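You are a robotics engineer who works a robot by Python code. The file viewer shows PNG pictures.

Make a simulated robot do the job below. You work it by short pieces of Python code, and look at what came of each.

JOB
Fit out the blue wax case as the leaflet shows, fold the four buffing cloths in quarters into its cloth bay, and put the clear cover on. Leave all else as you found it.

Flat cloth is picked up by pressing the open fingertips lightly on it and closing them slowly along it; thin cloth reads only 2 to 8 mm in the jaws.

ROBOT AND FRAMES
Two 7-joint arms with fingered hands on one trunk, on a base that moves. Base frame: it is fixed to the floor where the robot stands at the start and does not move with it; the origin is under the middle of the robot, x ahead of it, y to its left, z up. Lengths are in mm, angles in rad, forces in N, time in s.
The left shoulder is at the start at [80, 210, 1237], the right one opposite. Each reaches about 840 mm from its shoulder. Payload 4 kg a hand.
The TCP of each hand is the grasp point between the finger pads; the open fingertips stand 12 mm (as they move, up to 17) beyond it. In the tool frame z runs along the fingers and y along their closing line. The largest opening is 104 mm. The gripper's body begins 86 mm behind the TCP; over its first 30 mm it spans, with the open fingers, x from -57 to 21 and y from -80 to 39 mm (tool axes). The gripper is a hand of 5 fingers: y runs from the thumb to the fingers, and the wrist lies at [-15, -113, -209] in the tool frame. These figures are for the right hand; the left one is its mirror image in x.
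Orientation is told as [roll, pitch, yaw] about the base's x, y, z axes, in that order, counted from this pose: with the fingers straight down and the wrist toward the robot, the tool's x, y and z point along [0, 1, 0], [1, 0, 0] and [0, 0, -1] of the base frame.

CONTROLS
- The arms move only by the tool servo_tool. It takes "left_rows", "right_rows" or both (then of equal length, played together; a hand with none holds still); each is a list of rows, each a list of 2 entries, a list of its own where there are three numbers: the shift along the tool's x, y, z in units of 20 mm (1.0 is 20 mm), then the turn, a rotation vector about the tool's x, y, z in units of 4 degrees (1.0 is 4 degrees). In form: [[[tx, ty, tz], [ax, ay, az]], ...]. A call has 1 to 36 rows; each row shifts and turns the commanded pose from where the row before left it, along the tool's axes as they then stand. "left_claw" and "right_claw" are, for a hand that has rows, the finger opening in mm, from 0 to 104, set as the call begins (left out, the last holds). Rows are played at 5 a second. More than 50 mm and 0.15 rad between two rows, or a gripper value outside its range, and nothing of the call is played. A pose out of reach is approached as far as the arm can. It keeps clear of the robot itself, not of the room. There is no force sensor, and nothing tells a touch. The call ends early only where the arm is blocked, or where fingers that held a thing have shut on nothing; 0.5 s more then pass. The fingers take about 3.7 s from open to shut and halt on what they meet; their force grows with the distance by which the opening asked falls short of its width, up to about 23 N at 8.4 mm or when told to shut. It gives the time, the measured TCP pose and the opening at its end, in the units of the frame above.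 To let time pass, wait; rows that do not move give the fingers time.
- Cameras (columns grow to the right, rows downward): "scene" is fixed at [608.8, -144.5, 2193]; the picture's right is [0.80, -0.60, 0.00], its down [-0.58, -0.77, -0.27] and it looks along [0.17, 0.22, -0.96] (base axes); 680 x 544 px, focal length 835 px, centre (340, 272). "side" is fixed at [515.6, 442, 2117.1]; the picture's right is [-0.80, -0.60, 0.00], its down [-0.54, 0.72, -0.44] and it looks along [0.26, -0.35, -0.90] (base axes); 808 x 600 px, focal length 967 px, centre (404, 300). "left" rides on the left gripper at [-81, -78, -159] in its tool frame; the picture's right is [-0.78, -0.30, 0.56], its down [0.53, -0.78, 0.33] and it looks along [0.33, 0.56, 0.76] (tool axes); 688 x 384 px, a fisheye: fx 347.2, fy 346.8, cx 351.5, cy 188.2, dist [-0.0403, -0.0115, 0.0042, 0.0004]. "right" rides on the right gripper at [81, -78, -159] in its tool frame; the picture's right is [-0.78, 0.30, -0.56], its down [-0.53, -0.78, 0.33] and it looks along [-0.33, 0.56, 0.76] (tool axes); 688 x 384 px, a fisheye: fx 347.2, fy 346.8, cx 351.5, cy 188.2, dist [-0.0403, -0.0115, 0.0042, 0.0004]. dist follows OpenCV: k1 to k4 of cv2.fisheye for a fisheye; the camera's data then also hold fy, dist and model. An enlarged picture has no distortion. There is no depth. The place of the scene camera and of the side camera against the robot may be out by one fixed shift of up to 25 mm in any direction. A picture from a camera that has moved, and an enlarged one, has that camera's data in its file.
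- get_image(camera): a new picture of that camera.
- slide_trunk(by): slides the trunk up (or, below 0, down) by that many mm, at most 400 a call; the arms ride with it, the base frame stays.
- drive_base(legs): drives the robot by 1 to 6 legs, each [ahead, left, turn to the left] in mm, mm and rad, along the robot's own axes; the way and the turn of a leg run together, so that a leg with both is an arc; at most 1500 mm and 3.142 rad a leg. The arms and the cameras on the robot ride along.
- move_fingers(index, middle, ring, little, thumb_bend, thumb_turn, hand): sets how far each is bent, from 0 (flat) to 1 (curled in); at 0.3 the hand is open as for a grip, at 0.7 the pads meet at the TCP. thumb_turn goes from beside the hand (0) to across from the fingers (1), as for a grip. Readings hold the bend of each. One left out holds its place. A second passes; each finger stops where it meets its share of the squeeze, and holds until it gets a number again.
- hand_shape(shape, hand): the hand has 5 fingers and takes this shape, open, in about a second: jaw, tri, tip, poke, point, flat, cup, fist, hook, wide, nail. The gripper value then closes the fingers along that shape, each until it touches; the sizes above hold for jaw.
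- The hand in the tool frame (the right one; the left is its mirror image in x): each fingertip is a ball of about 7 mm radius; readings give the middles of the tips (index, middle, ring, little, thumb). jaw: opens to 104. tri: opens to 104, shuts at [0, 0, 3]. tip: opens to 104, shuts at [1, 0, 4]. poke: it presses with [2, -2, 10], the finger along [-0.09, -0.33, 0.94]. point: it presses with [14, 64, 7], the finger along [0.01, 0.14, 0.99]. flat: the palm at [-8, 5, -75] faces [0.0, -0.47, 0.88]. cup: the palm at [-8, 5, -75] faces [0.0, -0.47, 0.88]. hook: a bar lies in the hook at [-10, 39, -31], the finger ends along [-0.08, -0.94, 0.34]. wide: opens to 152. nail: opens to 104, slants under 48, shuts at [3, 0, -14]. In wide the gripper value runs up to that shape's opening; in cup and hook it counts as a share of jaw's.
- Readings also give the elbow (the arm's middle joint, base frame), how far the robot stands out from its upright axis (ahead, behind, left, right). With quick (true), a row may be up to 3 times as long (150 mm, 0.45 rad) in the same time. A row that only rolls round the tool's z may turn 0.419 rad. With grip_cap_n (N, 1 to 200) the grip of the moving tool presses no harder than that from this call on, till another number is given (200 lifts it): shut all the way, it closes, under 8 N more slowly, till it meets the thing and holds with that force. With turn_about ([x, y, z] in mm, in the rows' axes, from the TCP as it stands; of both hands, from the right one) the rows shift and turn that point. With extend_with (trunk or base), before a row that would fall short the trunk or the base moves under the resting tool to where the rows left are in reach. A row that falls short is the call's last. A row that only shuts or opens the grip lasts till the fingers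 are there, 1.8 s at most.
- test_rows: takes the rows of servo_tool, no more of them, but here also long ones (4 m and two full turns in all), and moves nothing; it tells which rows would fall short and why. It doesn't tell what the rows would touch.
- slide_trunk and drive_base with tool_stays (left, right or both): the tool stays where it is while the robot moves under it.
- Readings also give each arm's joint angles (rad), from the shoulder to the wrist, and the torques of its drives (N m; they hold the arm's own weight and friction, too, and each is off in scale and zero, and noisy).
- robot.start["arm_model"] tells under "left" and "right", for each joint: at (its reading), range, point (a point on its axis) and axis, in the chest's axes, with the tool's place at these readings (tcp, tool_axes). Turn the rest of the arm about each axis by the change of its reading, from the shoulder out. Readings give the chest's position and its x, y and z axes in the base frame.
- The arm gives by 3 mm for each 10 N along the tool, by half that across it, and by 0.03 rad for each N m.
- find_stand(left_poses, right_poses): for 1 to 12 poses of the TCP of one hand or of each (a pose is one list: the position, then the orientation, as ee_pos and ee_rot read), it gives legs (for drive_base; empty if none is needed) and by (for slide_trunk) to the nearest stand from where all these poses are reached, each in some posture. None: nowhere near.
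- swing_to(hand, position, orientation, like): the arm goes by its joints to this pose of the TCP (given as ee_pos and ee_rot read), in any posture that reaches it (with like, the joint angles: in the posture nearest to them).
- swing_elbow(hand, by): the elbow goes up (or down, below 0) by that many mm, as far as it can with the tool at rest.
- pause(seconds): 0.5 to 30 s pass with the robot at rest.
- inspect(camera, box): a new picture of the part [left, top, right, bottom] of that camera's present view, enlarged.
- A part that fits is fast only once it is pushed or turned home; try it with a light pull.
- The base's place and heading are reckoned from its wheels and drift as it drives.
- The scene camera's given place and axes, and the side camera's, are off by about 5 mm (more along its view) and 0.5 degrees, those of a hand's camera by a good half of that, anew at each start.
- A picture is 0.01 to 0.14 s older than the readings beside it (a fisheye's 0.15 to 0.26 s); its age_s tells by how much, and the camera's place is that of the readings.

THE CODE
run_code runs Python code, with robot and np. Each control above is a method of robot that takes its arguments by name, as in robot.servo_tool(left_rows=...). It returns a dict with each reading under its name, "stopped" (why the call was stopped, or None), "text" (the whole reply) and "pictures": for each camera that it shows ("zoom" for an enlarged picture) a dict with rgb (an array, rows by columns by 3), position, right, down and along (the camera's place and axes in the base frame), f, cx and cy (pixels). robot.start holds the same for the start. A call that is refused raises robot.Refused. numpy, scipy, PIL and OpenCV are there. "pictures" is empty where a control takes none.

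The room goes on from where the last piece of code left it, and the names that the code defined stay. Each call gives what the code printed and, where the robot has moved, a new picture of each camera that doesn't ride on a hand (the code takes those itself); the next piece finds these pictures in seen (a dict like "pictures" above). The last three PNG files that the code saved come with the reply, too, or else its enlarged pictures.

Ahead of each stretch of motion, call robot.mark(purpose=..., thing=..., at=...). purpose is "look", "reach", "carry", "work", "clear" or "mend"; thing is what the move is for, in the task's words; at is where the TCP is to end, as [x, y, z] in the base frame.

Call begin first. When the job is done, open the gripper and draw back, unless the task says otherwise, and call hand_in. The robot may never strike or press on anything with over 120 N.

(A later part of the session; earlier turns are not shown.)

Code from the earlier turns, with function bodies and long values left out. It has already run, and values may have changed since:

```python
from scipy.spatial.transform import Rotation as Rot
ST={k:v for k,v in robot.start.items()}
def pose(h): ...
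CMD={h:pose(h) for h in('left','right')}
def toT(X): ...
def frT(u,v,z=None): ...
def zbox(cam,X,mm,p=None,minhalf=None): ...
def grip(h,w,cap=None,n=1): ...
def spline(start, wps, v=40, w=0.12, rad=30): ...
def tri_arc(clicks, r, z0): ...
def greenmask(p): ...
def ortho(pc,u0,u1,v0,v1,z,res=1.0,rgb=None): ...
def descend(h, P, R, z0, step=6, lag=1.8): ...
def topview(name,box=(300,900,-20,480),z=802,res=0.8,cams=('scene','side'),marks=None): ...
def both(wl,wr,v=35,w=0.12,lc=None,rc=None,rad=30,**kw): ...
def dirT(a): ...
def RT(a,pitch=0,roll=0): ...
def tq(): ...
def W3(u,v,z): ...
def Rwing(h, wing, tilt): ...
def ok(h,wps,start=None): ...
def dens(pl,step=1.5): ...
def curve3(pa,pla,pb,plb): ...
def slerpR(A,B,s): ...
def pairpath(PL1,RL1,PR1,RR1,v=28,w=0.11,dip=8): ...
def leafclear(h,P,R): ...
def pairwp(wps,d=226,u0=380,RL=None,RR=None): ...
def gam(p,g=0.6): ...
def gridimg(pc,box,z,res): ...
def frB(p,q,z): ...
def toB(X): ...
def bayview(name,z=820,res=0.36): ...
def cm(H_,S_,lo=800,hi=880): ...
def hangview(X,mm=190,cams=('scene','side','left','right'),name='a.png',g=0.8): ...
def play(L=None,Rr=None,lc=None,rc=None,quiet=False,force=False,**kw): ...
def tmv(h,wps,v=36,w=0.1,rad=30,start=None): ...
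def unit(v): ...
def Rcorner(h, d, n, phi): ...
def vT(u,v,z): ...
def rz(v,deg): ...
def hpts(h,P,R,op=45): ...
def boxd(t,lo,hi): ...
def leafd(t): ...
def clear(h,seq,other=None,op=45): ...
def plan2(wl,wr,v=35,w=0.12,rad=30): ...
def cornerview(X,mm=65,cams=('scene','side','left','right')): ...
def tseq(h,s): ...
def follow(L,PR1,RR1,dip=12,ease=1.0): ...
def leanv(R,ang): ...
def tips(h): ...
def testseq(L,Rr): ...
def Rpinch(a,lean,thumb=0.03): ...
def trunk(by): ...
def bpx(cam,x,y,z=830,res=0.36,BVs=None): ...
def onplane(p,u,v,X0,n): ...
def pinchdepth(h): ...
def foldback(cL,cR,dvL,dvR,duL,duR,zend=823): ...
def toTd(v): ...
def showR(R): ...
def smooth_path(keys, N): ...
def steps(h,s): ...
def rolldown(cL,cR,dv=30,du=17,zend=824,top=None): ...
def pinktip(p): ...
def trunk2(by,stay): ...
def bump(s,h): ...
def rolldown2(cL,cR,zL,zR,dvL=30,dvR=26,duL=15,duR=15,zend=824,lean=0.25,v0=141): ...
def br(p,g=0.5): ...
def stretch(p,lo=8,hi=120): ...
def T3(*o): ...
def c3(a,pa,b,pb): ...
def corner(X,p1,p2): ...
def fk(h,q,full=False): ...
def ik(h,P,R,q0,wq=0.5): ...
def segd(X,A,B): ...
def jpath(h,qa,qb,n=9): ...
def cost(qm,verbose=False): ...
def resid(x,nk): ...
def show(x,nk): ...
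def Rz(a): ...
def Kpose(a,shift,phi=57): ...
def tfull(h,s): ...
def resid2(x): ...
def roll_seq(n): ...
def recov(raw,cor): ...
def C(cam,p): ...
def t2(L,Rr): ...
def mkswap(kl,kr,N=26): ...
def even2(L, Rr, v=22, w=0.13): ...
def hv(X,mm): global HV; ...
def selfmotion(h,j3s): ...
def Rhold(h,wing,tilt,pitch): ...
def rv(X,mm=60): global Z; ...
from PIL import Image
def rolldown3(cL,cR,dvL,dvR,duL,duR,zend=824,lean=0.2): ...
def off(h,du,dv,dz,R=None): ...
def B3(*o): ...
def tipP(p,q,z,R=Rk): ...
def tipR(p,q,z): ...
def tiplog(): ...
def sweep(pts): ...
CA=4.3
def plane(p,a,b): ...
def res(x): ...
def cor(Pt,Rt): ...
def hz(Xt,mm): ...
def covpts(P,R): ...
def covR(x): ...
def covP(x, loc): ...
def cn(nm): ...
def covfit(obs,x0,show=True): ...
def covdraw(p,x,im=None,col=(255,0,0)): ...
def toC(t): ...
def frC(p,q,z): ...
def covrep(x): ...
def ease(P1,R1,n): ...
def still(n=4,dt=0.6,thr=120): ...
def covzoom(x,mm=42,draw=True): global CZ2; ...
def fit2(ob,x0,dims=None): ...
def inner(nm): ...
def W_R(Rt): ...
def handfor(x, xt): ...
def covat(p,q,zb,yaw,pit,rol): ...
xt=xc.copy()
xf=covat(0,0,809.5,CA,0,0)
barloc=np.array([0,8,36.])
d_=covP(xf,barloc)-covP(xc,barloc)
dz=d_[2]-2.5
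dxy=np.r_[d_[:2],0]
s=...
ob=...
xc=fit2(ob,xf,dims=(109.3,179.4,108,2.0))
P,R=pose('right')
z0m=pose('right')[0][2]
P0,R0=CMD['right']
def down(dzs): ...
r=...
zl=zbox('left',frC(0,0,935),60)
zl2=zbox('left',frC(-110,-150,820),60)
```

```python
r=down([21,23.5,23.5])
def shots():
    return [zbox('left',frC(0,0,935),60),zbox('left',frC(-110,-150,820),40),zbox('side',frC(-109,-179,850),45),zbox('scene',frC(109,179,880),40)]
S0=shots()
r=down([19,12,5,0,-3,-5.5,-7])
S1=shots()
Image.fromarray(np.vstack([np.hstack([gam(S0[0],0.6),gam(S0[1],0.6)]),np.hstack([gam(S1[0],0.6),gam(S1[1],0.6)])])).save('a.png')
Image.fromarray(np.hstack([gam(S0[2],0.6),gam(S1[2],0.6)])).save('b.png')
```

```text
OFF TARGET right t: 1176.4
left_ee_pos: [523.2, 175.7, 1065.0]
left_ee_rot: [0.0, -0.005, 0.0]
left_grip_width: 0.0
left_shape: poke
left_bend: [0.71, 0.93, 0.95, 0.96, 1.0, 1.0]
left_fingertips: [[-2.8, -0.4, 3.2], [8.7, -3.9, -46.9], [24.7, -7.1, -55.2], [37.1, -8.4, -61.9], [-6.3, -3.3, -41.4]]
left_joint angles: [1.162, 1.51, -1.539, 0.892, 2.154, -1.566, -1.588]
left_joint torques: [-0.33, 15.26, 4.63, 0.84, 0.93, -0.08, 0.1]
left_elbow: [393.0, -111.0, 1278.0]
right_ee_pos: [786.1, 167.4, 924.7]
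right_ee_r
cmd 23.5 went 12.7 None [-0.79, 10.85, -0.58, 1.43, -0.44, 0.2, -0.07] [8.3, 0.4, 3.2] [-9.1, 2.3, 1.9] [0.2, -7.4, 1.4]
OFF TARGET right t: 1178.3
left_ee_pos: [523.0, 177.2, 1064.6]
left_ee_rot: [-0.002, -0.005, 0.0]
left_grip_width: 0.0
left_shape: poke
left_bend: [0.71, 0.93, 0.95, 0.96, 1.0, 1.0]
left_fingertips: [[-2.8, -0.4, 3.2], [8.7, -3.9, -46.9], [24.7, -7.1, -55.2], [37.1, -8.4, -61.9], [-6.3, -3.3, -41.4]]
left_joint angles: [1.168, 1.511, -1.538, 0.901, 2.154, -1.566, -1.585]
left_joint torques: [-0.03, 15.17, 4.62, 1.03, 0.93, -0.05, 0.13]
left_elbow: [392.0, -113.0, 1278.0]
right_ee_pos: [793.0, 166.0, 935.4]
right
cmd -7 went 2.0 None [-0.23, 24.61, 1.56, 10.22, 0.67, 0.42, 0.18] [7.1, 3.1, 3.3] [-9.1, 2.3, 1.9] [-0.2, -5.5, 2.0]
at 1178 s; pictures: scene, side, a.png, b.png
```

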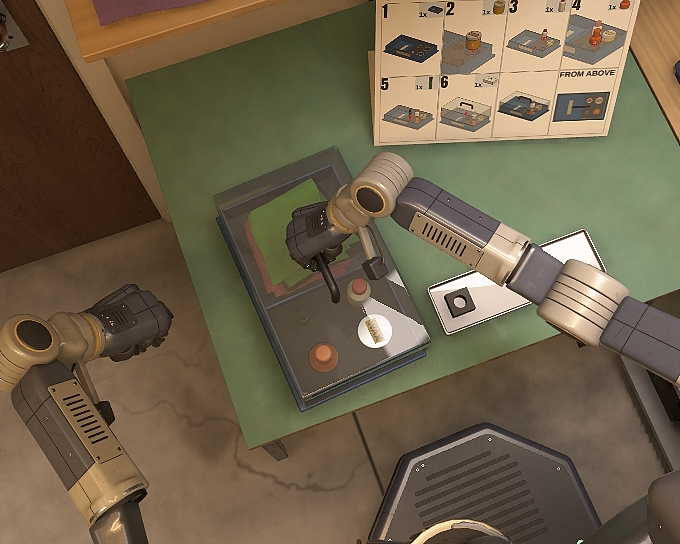

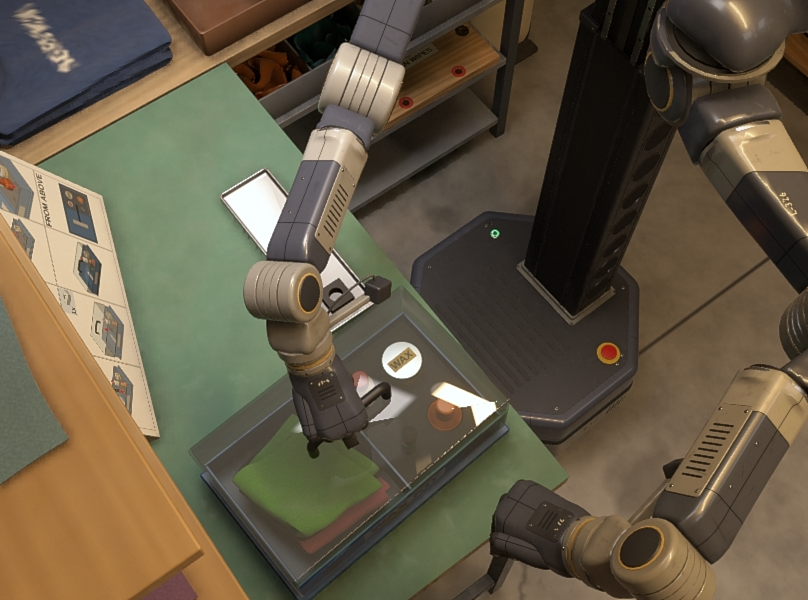

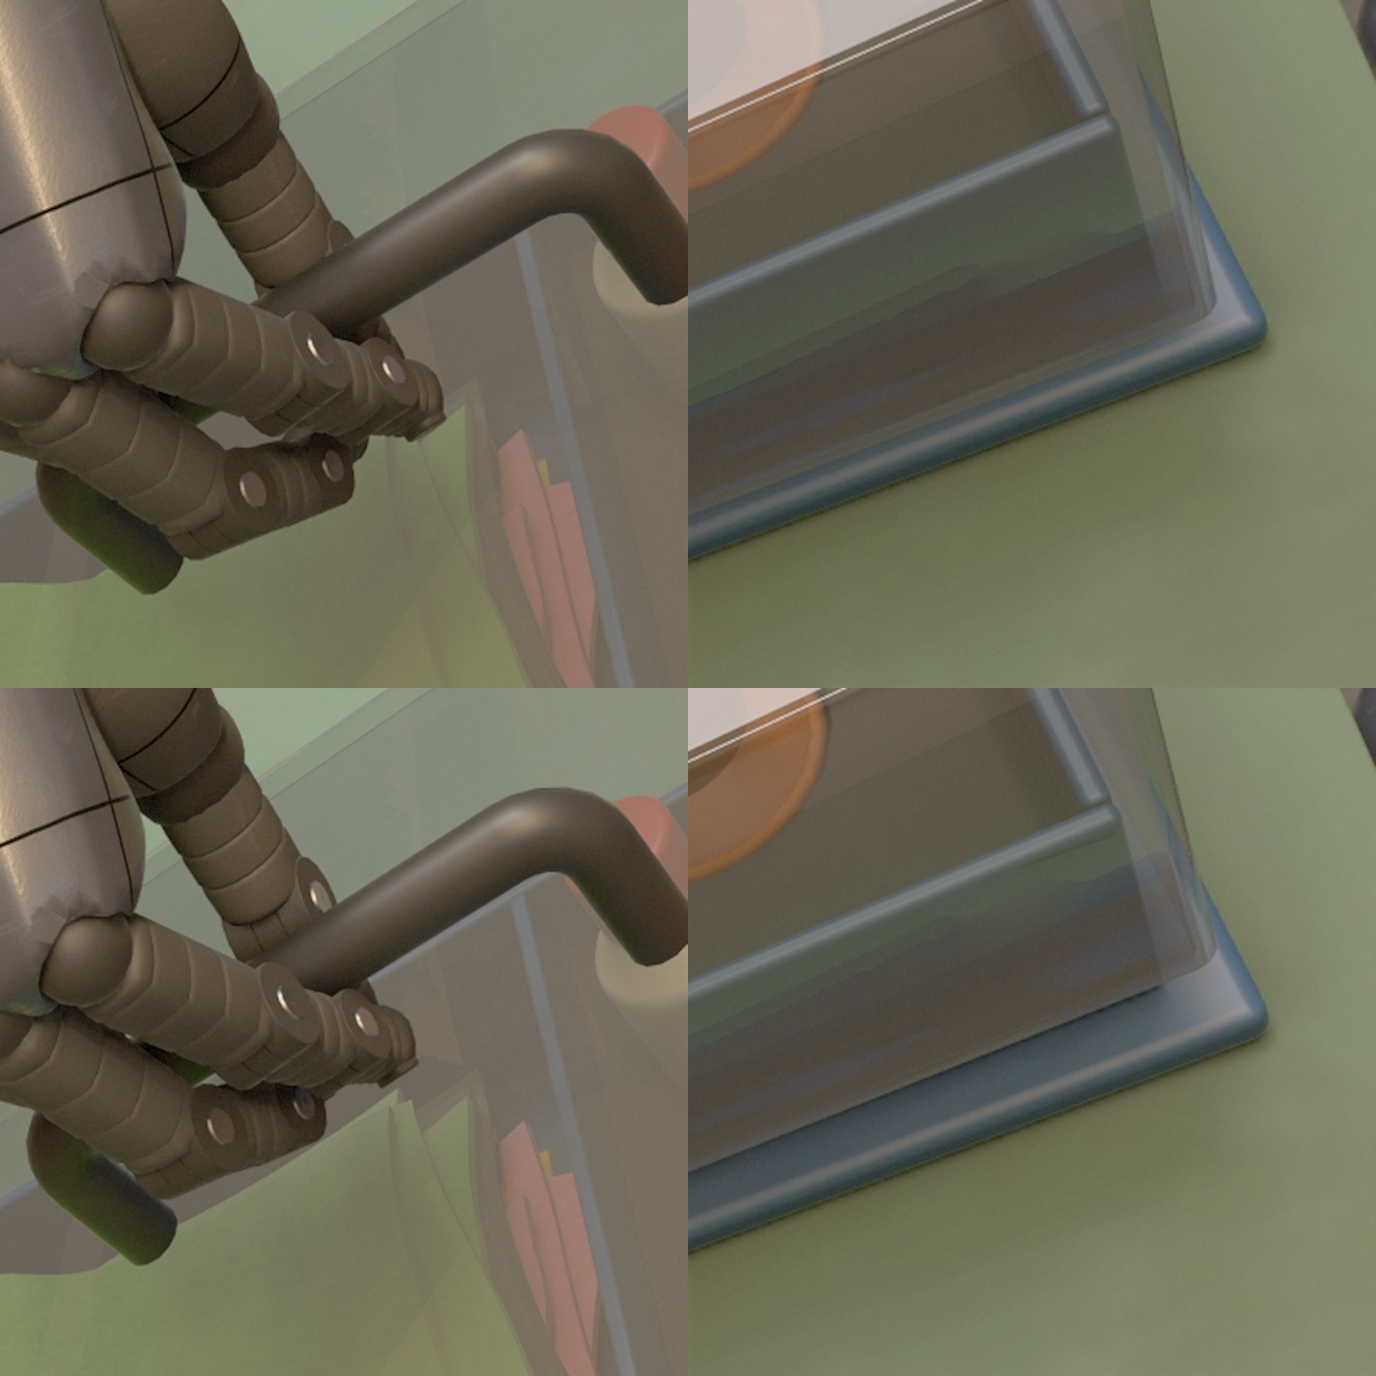

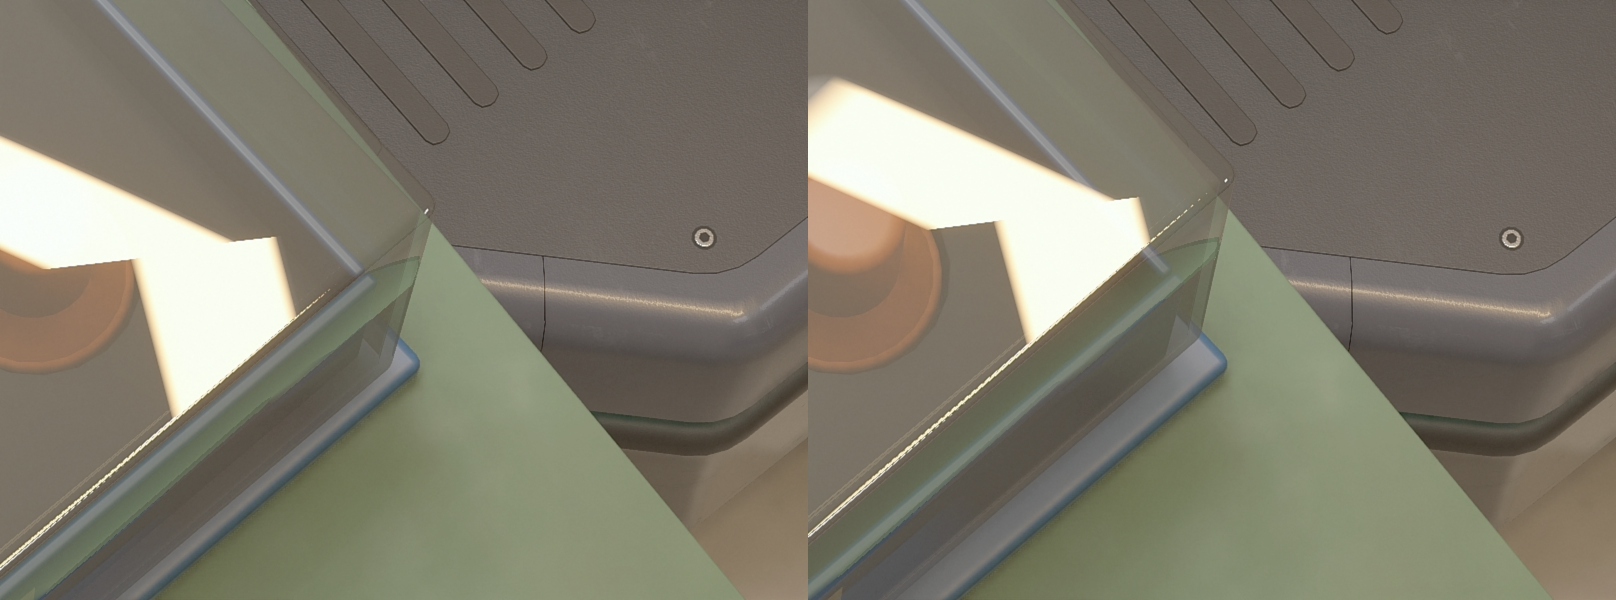

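```python
P,R=pose('right'); print(P,CMD['right'][0],Rot.from_matrix(R0.T@R).as_rotvec())
Pt=np.array([787.3,166.3,934.0]); Pc,Rc=CMD['right']
robot.mark(purpose='mend',thing='clear cover',at=list(Pt))
s=[(Pc+(Pt-P)*f,Rc) for f in (0.15,0.4,0.7,0.92,1,1)]
r=play(None,s); print(r['right_fingertips'])
S2=shots()
Image.fromarray(np.vstack([np.hstack([gam(S0[0],0.6),gam(S0[1],0.6)]),np.hstack([gam(S2[0],0.6),gam(S2[1],0.6)])])).save('a.png')
Image.fromarray(np.vstack([np.hstack([gam(S0[2],0.6),gam(S2[2],0.6)]),np.pad(np.hstack([gam(S0[3],0.6),gam(S2[3],0.6)]),((0,0),(0,256),(0,0)))])).save('b.png')
```

```text
[793.  166.  935.4] [793.  166.  935.4] [0.01 0.01 0.  ]
t 1179.6 stopped: None
  right [787.5 166.6 933.7] [0.052, 0.117, 2.644] grip 0.0
[[7.1, 3.1, 3.3], [-9.1, 2.3, 1.9], [-25.0, -4.7, -65.7], [-36.8, -4.8, -71.1], [-0.2, -5.5, 2.0]]
Traceback (most recent call last):
  File "code484", line 3, in shots
    return [zbox('left',frC(0,0,935),60),zbox('left',frC(-110,-150,820),40),zbox('side',frC(-109,-179,850),45),zbox('scene',frC(109,179,880),40)]
            ~~~~^^^^^^^^^^^^^^^^^^^^^^^^
  File "code37", line 10, in zbox
    p=p or pic(cam); pc=C(cam,p); Hh,W=p['rgb'].shape[:2]
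                        ~^^^^^^^
  File "code330", line 2, in C
    def C(cam,p): return corr(p,QCAL[cam])
                         ~~~~^^^^^^^^^^^^^
  File "code37", line 5, in corr
    d=dict(p); R=Rc(p); d['position']=np.array(p['position'],float)+R@q[:3]; R2=R@Rot.from_rotvec(q[3:]).as_matrix()
                 ~~^^^
TypeError: 'numpy.ndarray' object is not callable
at 1180 s; pictures: scene, side
```

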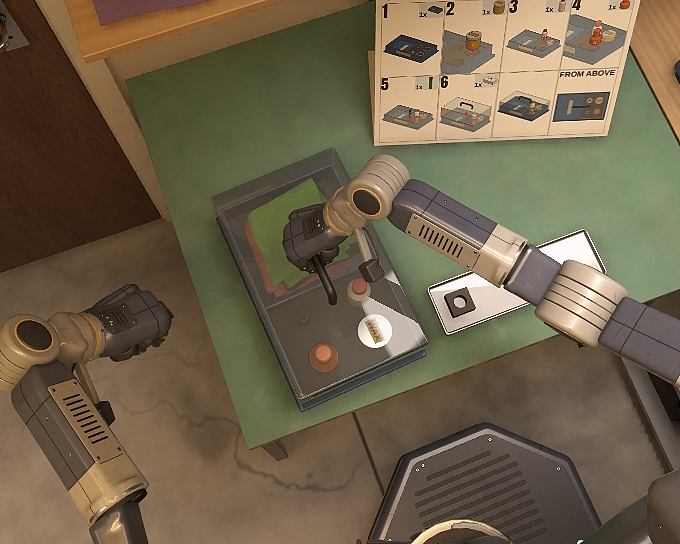

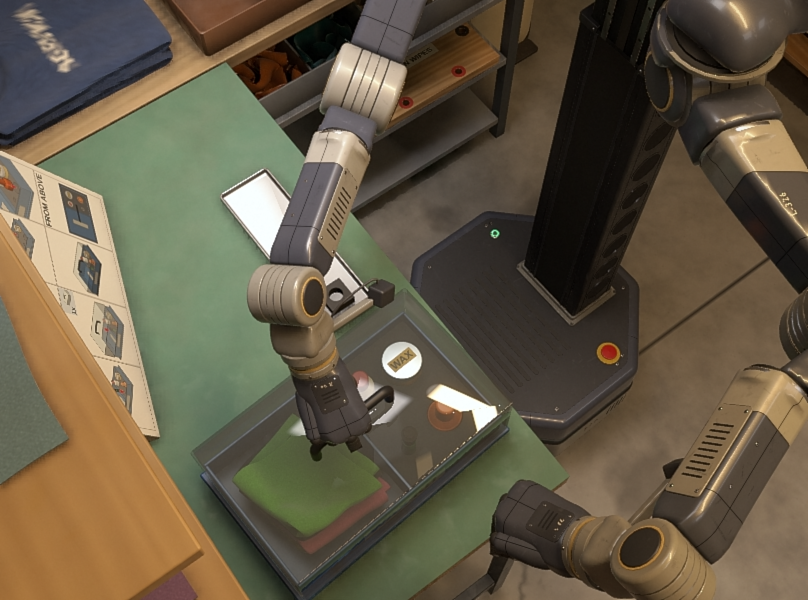

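```python
def Rc(p): return np.array([p['right'],p['down'],p['along']],float).T
S2=shots()
Image.fromarray(np.vstack([np.hstack([gam(S0[0],0.6),gam(S0[1],0.6)]),np.hstack([gam(S2[0],0.6),gam(S2[1],0.6)])])).save('a.png')
Image.fromarray(np.vstack([np.hstack([gam(S0[2],0.6),gam(S2[2],0.6)]),np.pad(np.hstack([gam(S0[3],0.6),gam(S2[3],0.6)]),((0,0),(0,256),(0,0)))])).save('b.png')
```

```text
at 1180 s; pictures: a.png, b.png
```

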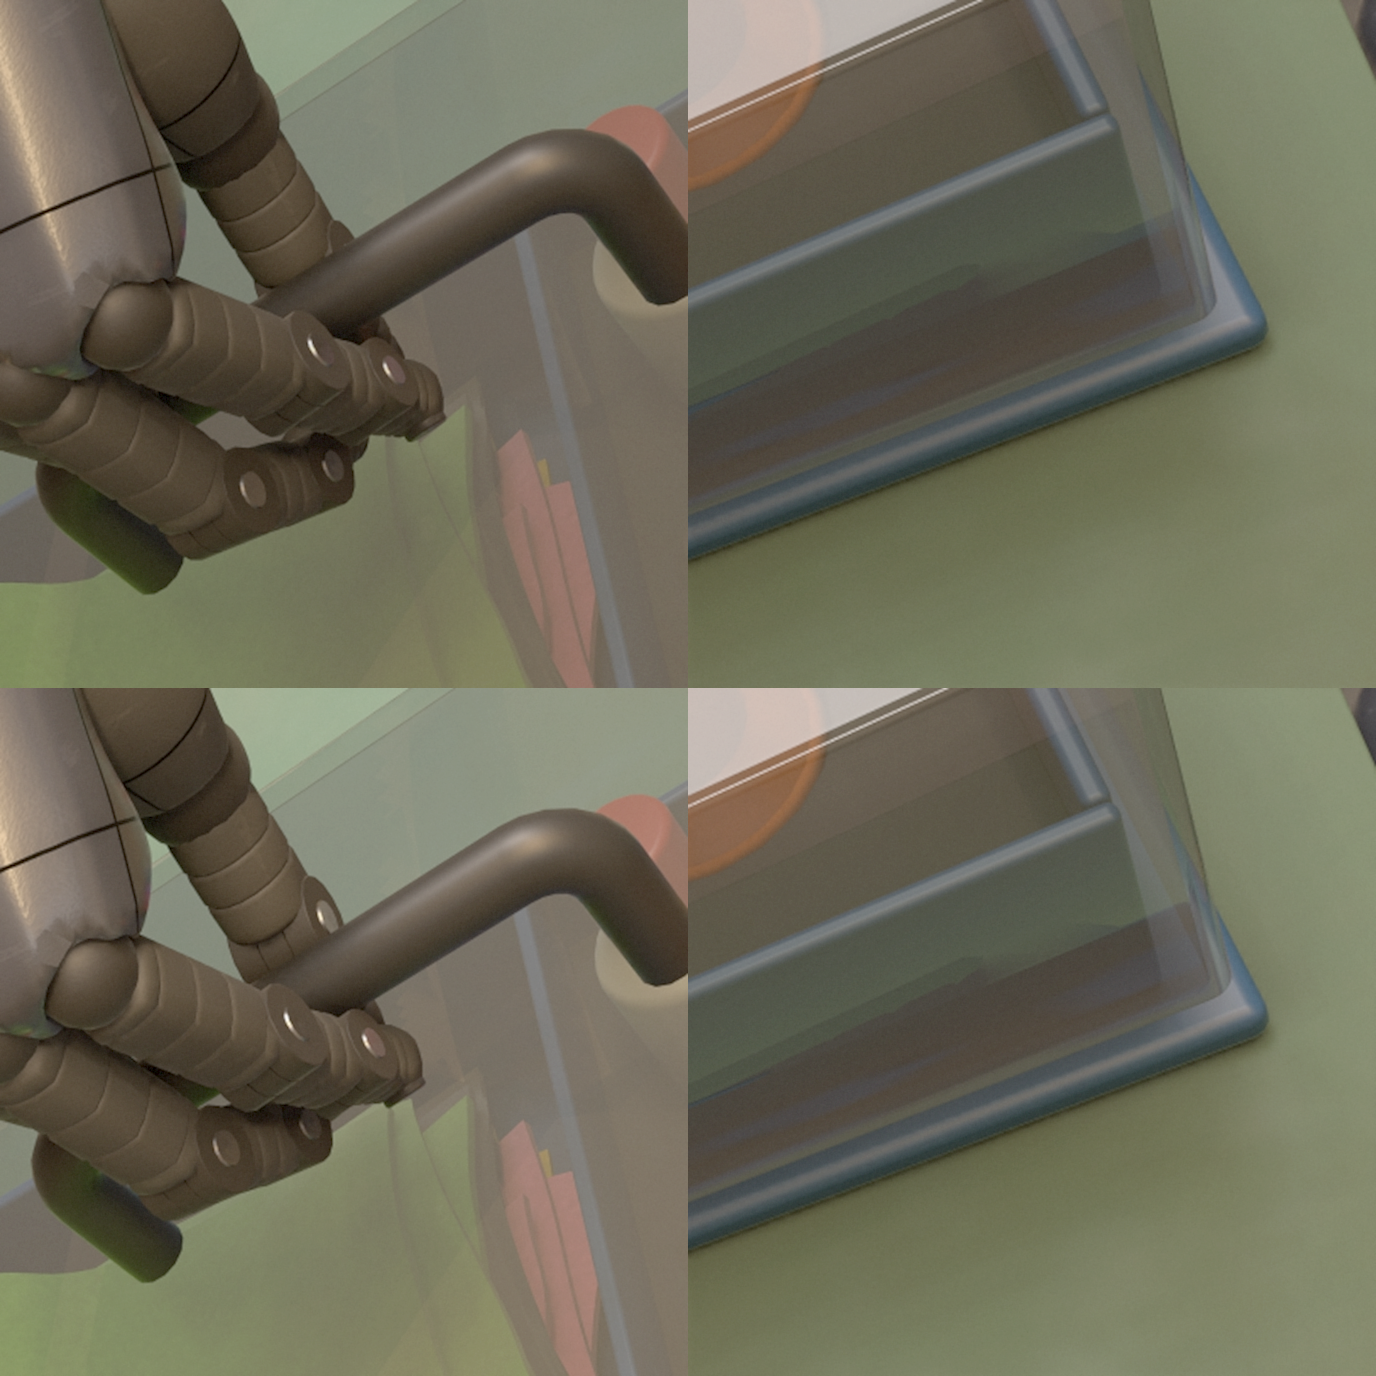

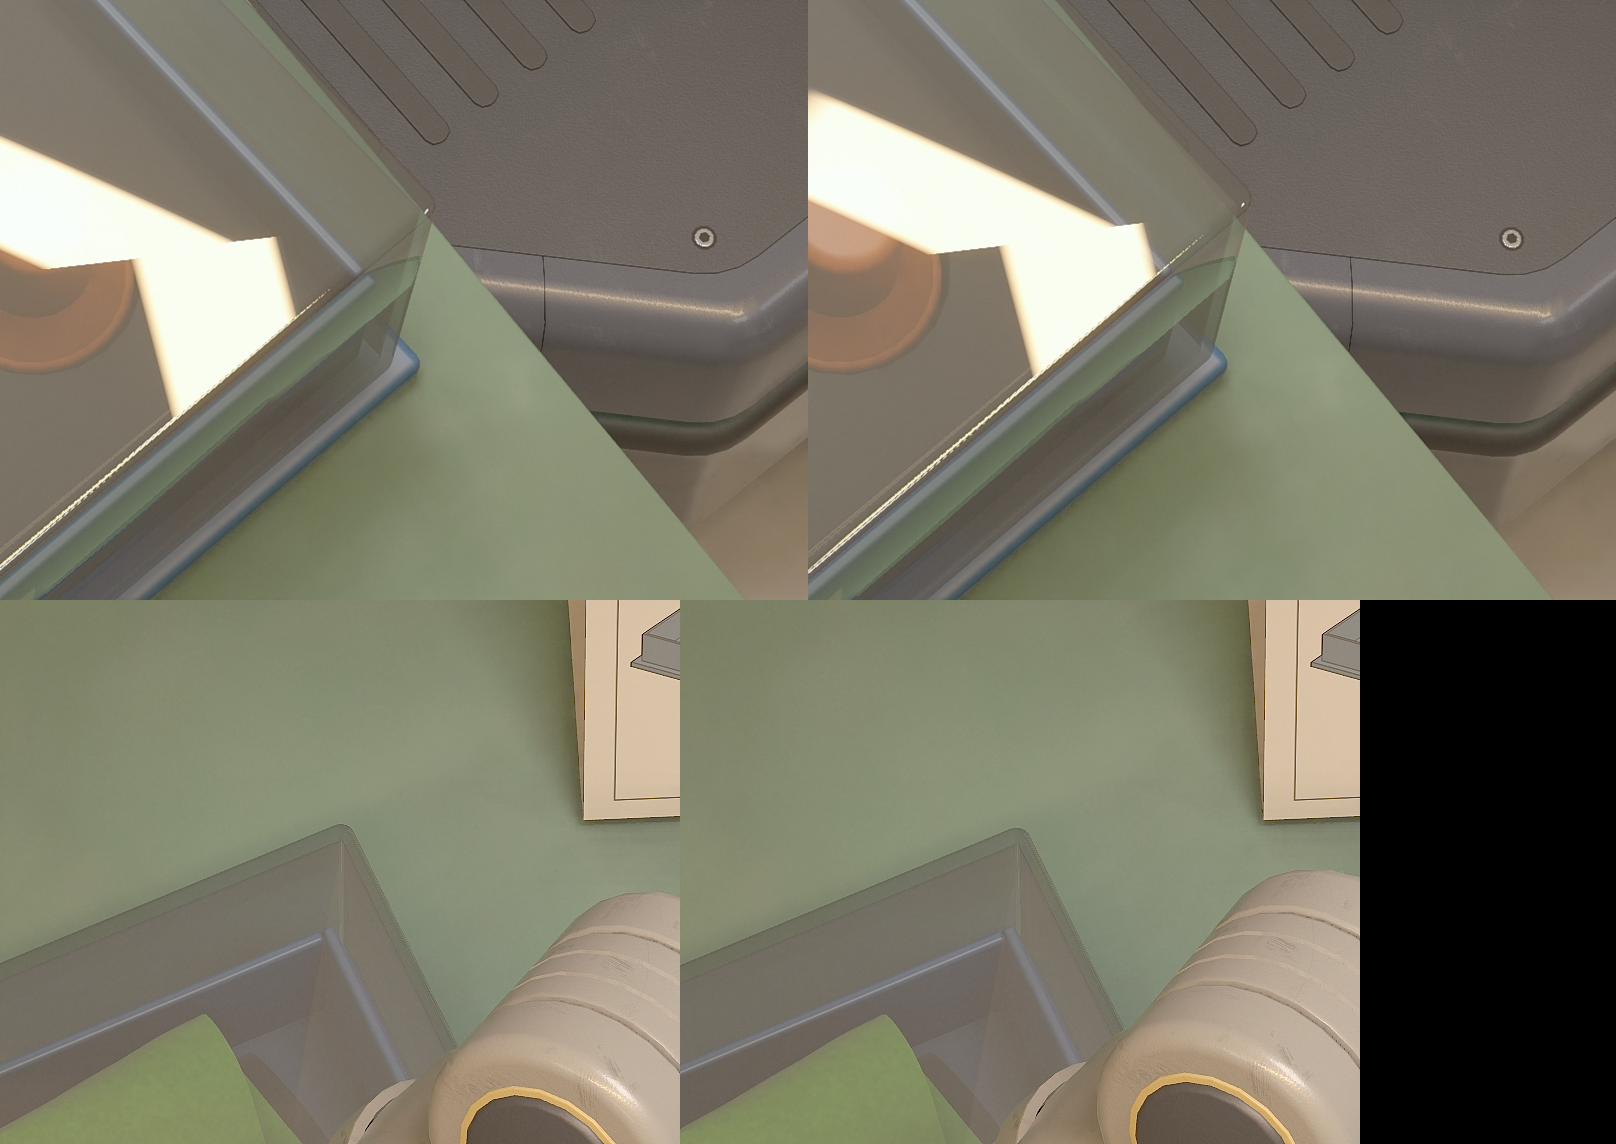

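```python
P,R=pose('right'); Pk,Rk_=CMD['right']
robot.mark(purpose='work',thing='clear cover',at=list(P+[0,0,-9]))
s=[(Pk+np.array([0,0,-d]),Rk_) for d in (3,7,10,13,16,17,17,13,8,4,3)]
r=play(None,s); print(r['right_fingertips'])
S3=shots()
Image.fromarray(np.vstack([np.hstack([gam(S0[0],0.6),gam(S0[1],0.6)]),np.hstack([gam(S3[0],0.6),gam(S3[1],0.6)])])).save('a.png')
```

```text
t 1182.1 stopped: None
  right [787.7 166.2 930.1] [0.052, 0.117, 2.646] grip 0.0
[[9.5, 2.0, 4.1], [-9.1, 2.3, 1.9], [-25.0, -4.7, -65.7], [-36.8, -4.8, -71.1], [0.1, -6.0, 1.8]]
at 1182 s; pictures: scene, side, a.png
```

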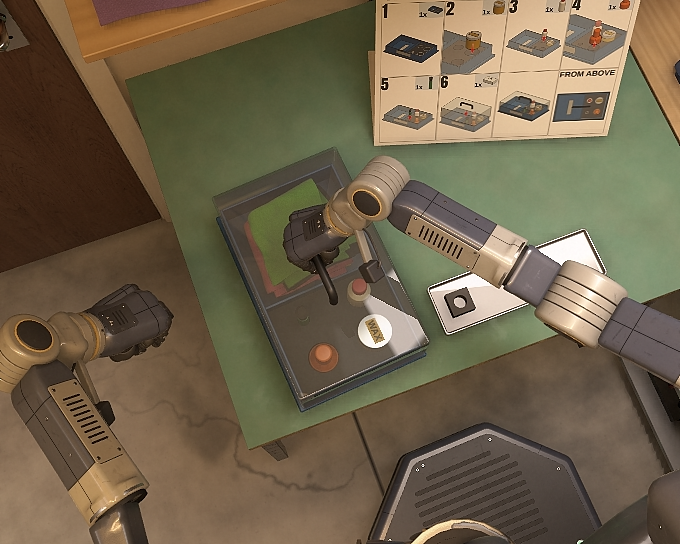

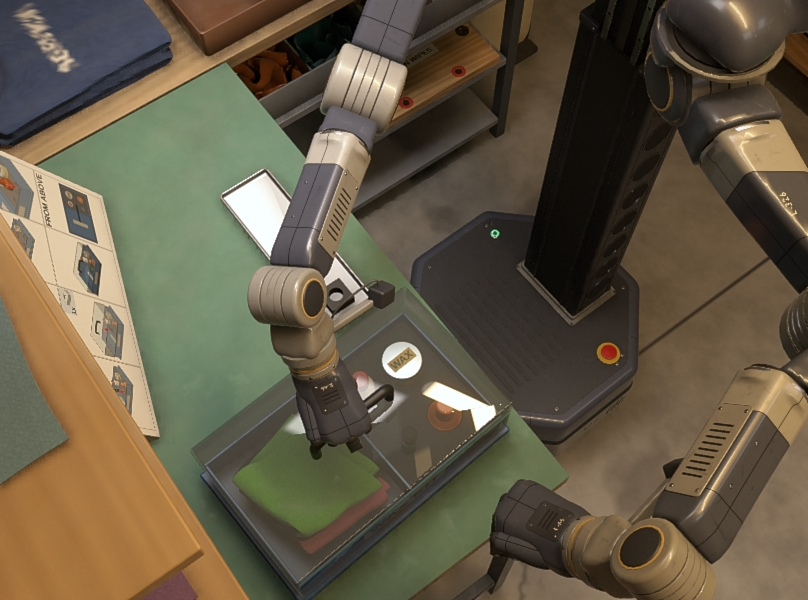

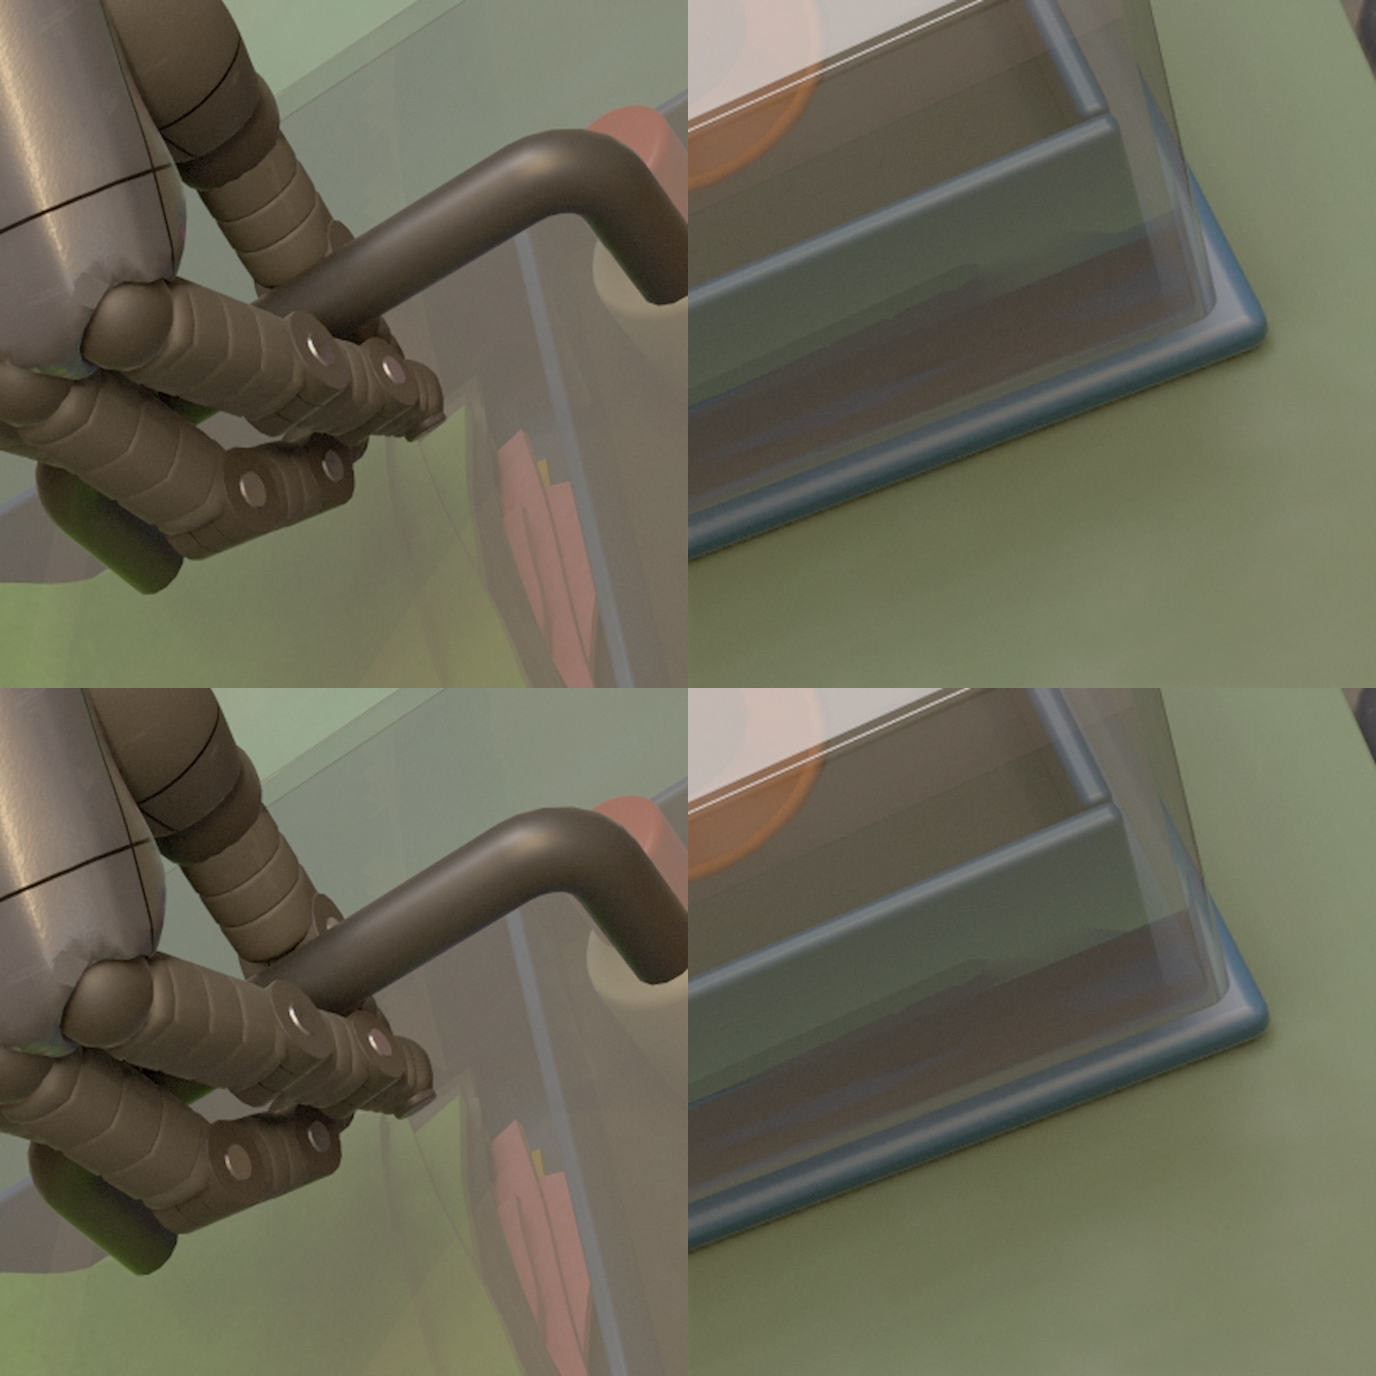

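```python
Pk,Rk_=CMD['right']
robot.mark(purpose='clear',thing='clear cover',at=list(frT(560,90,1080)))
r=play(None,[(Pk,Rk_)]*2+[(Pk+np.array([0,0,1.5]),Rk_)]*5,rc=54); print(r['right_fingertips'])
if r['right_grip_width']<44: r=grip('right',54,None,2)
Rend=RT(130,0)
w=[(Pk+np.array([0,0,25]),Rk_),(Pk+np.array([0,0,75]),Rk_),(frT(340,170,1060),slerpR(Rk_,Rend,0.4)),(frT(560,90,1080),Rend)]
s=spline(CMD['right'],w,30,0.1,25); print(len(s),tseq('right',s),[toT(x[0]).round(0).tolist() for x in s[:5]])
r=play(None,s)
covzoom(xf)
```

```text
t 1184.9 stopped: None
  right [787.2 166.4 932.2] [0.052, 0.117, 2.644] grip 53.8
[[9.1, 34.1, 4.1], [-9.0, 33.0, 4.1], [-25.3, -6.7, -55.3], [-36.5, -8.0, -61.5], [0.2, -36.0, 3.1]]
17 ok [[202.0, 215.0, 947.0], [202.0, 215.0, 976.0], [209.0, 213.0, 1003.0], [233.0, 205.0, 1018.0], [258.0, 197.0, 1028.0]]
t 1188.9 stopped: None
  right [1093.1  -56.7 1080.2] [-0.004, 0.003, 1.976] grip 53.8
at 1189 s; pictures: scene, side, a.png, b.png
```

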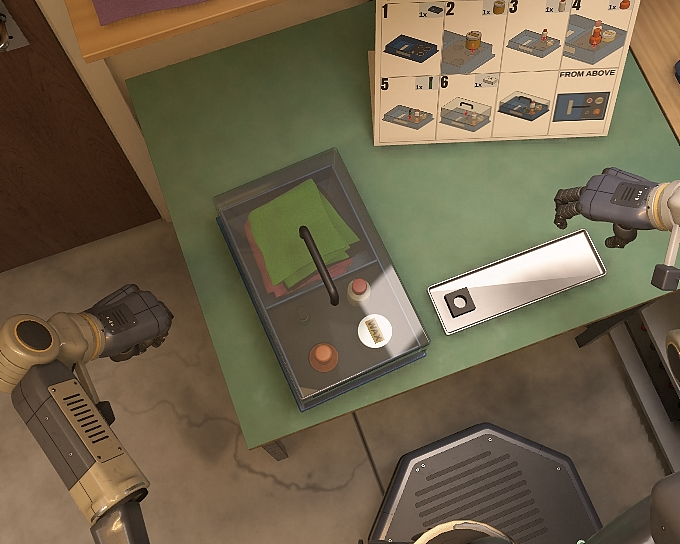

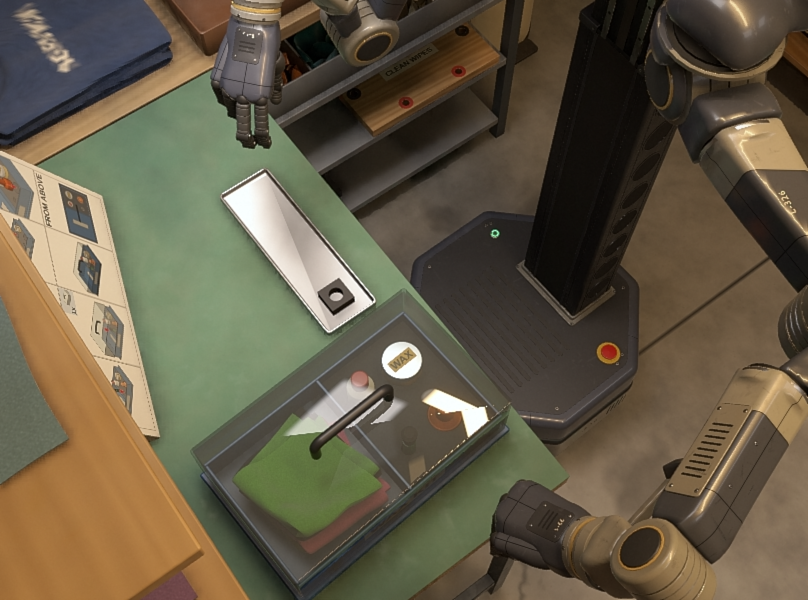

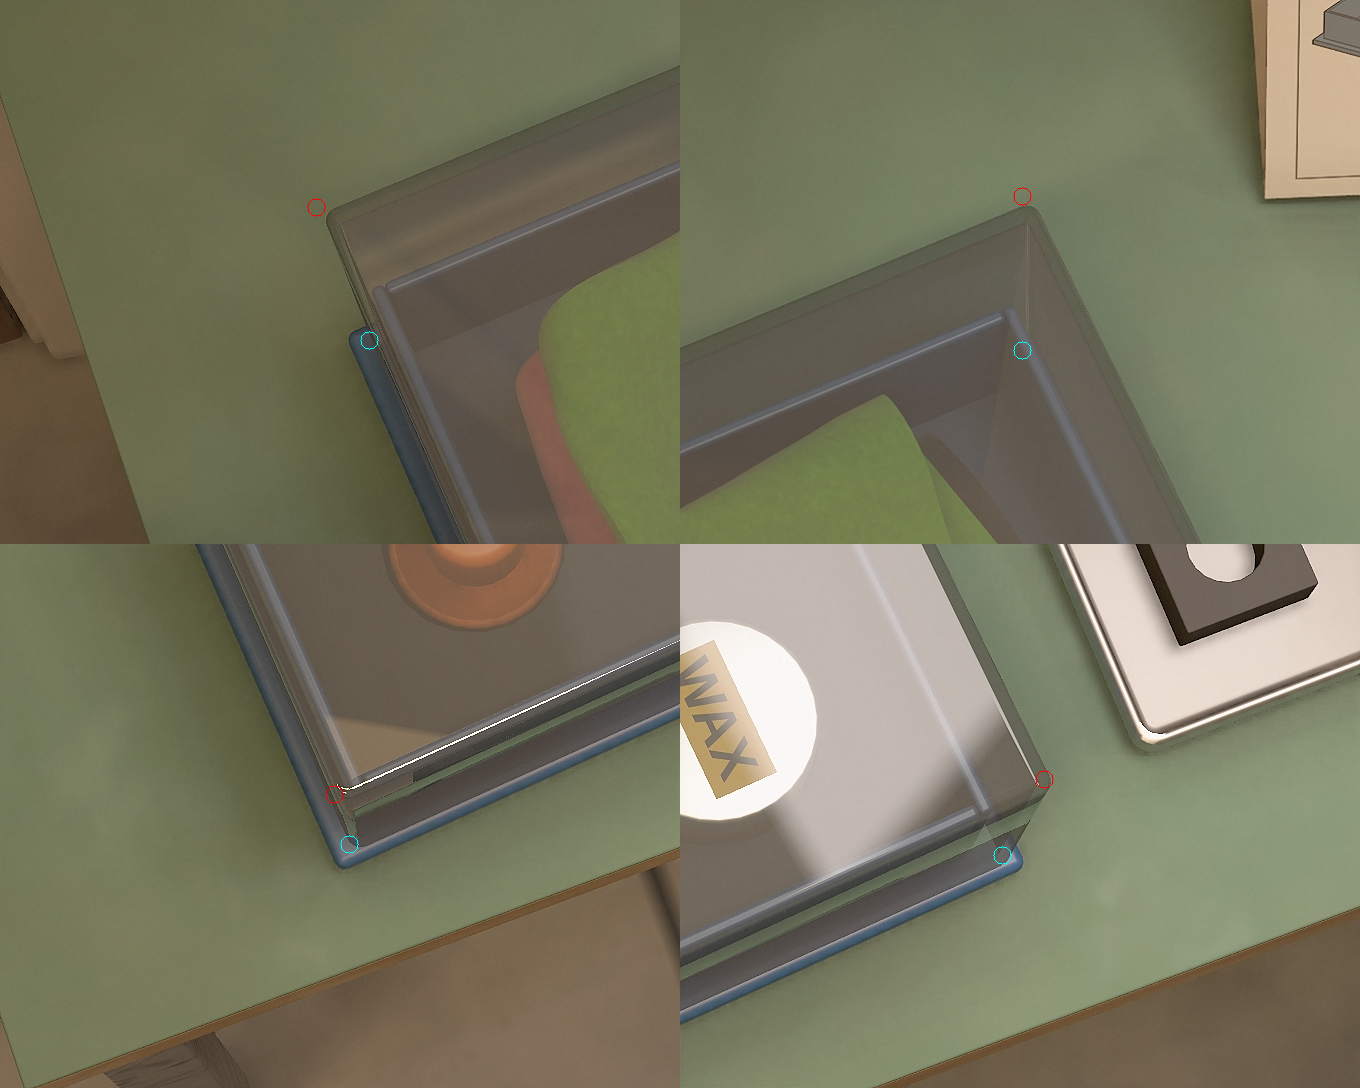

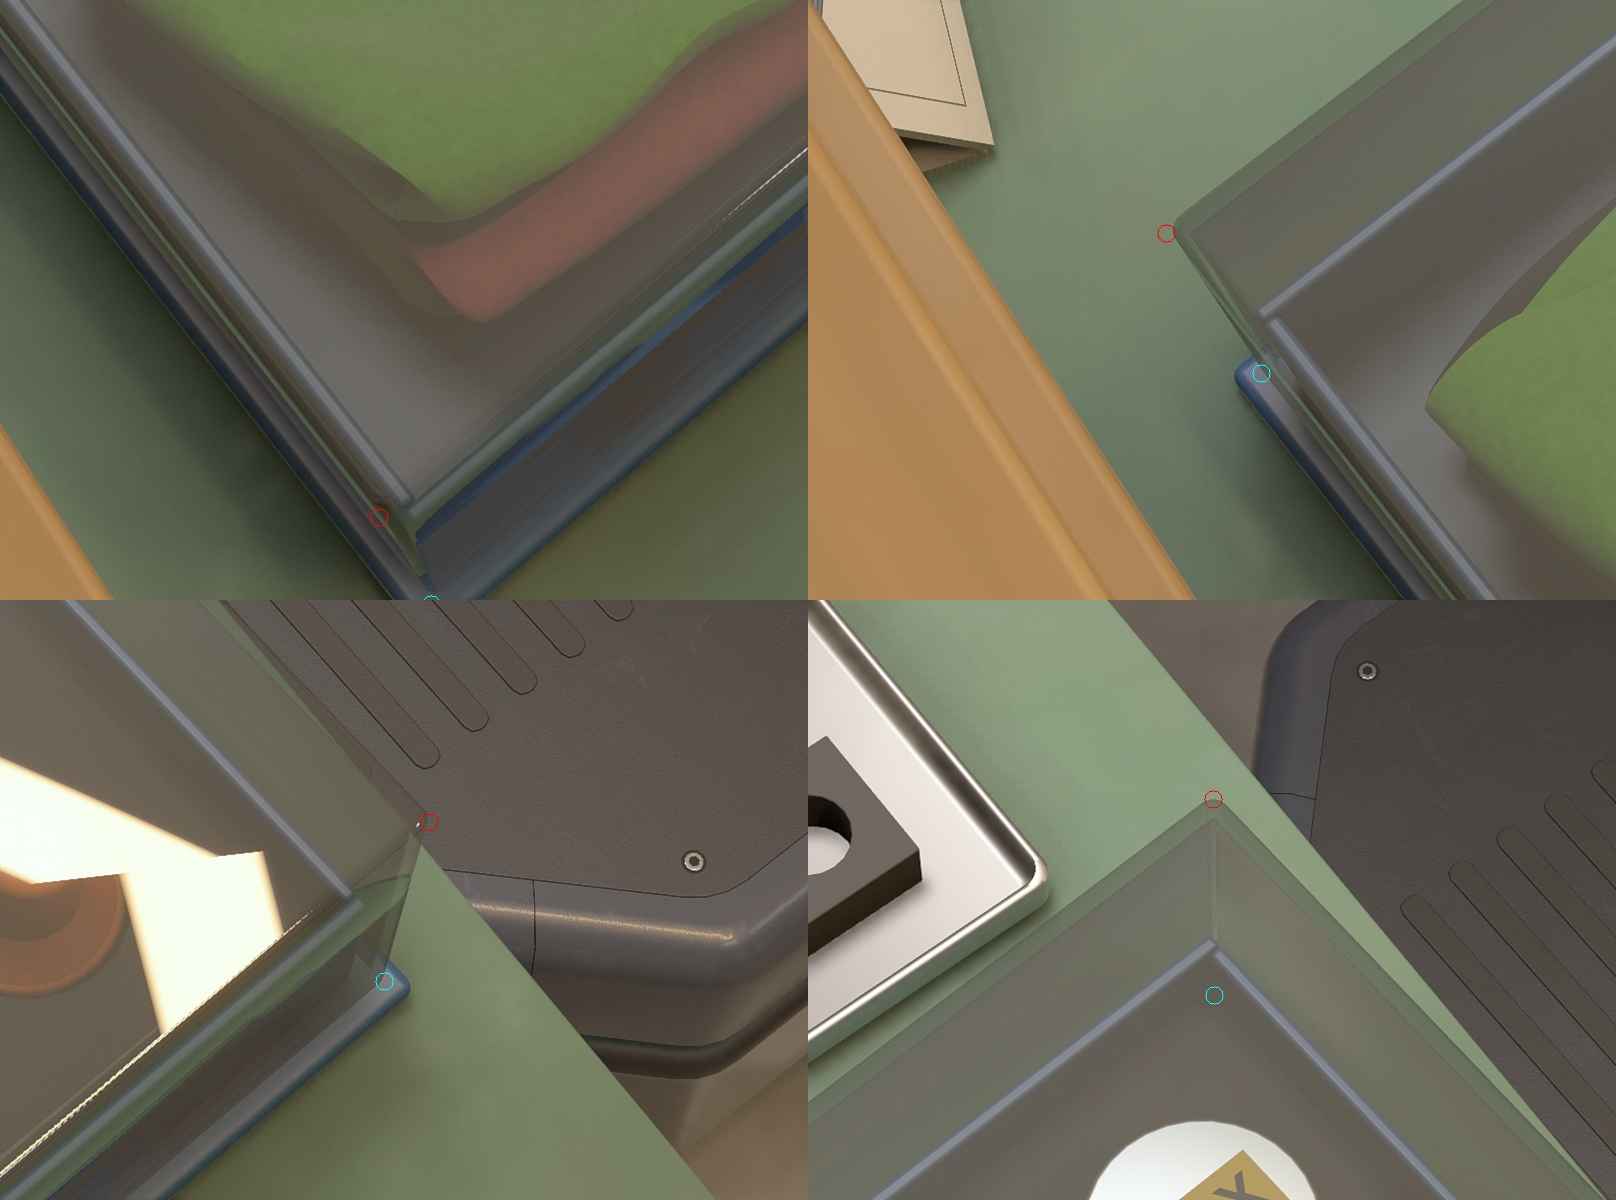

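```python
ob=[('scene','FL','t',0,(324,213)),('scene','FR','t',0,(354,203)),('scene','NR','t',0,(371,248)),('scene','NR','b',0,(330,316)),('scene','NL','b',0,(355,304)),
    ('side','FR','t',0,(363,224)),('side','NL','t',0,(430,220)),('side','NL','b',0,(386,370)),('side','NR','t',0,(406,196)),('side','FL','b',0,(428,585))]
xc=fit2(ob,xf,dims=(109.3,179.4,106,2.0)); print(toC(xc[:3]))
zr=zbox('right',frC(60,0,850),190); zl=zbox('left',frC(-60,-40,850),190)
Image.fromarray(np.hstack([gam(zl,0.65),gam(zr,0.65)])).save('a.png')
r1=robot.inspect(camera='scene',box=[372,0,642,150])['pictures']['zoom']; r2=zbox('scene',frC(0,0,870),200)
Image.fromarray(np.hstack([np.pad(r1['rgb'],((0,max(0,544-r1['rgb'].shape[0])),(0,0),(0,0)))[:544],gam(r2,0.7)])).save('b.png')
r3=robot.inspect(camera='side',box=[0,150,170,440])['pictures']['zoom']; Image.fromarray(r3['rgb']).save('c.png')
```

```text
[202.43 212.02 914.67   4.09  -0.11  -0.31] rms 0.61 [ 0.9 -0.  -0.2  0.  -0.1 -1.3  0.1  0.2  0.4  0.   0.1 -0.6  0.1 -0.1 -0.4  0.9  0.9 -0.7  0.7  1.2]
[  1.49  -1.9  914.67]
at 1189 s; pictures: a.png, b.png, c.png
```

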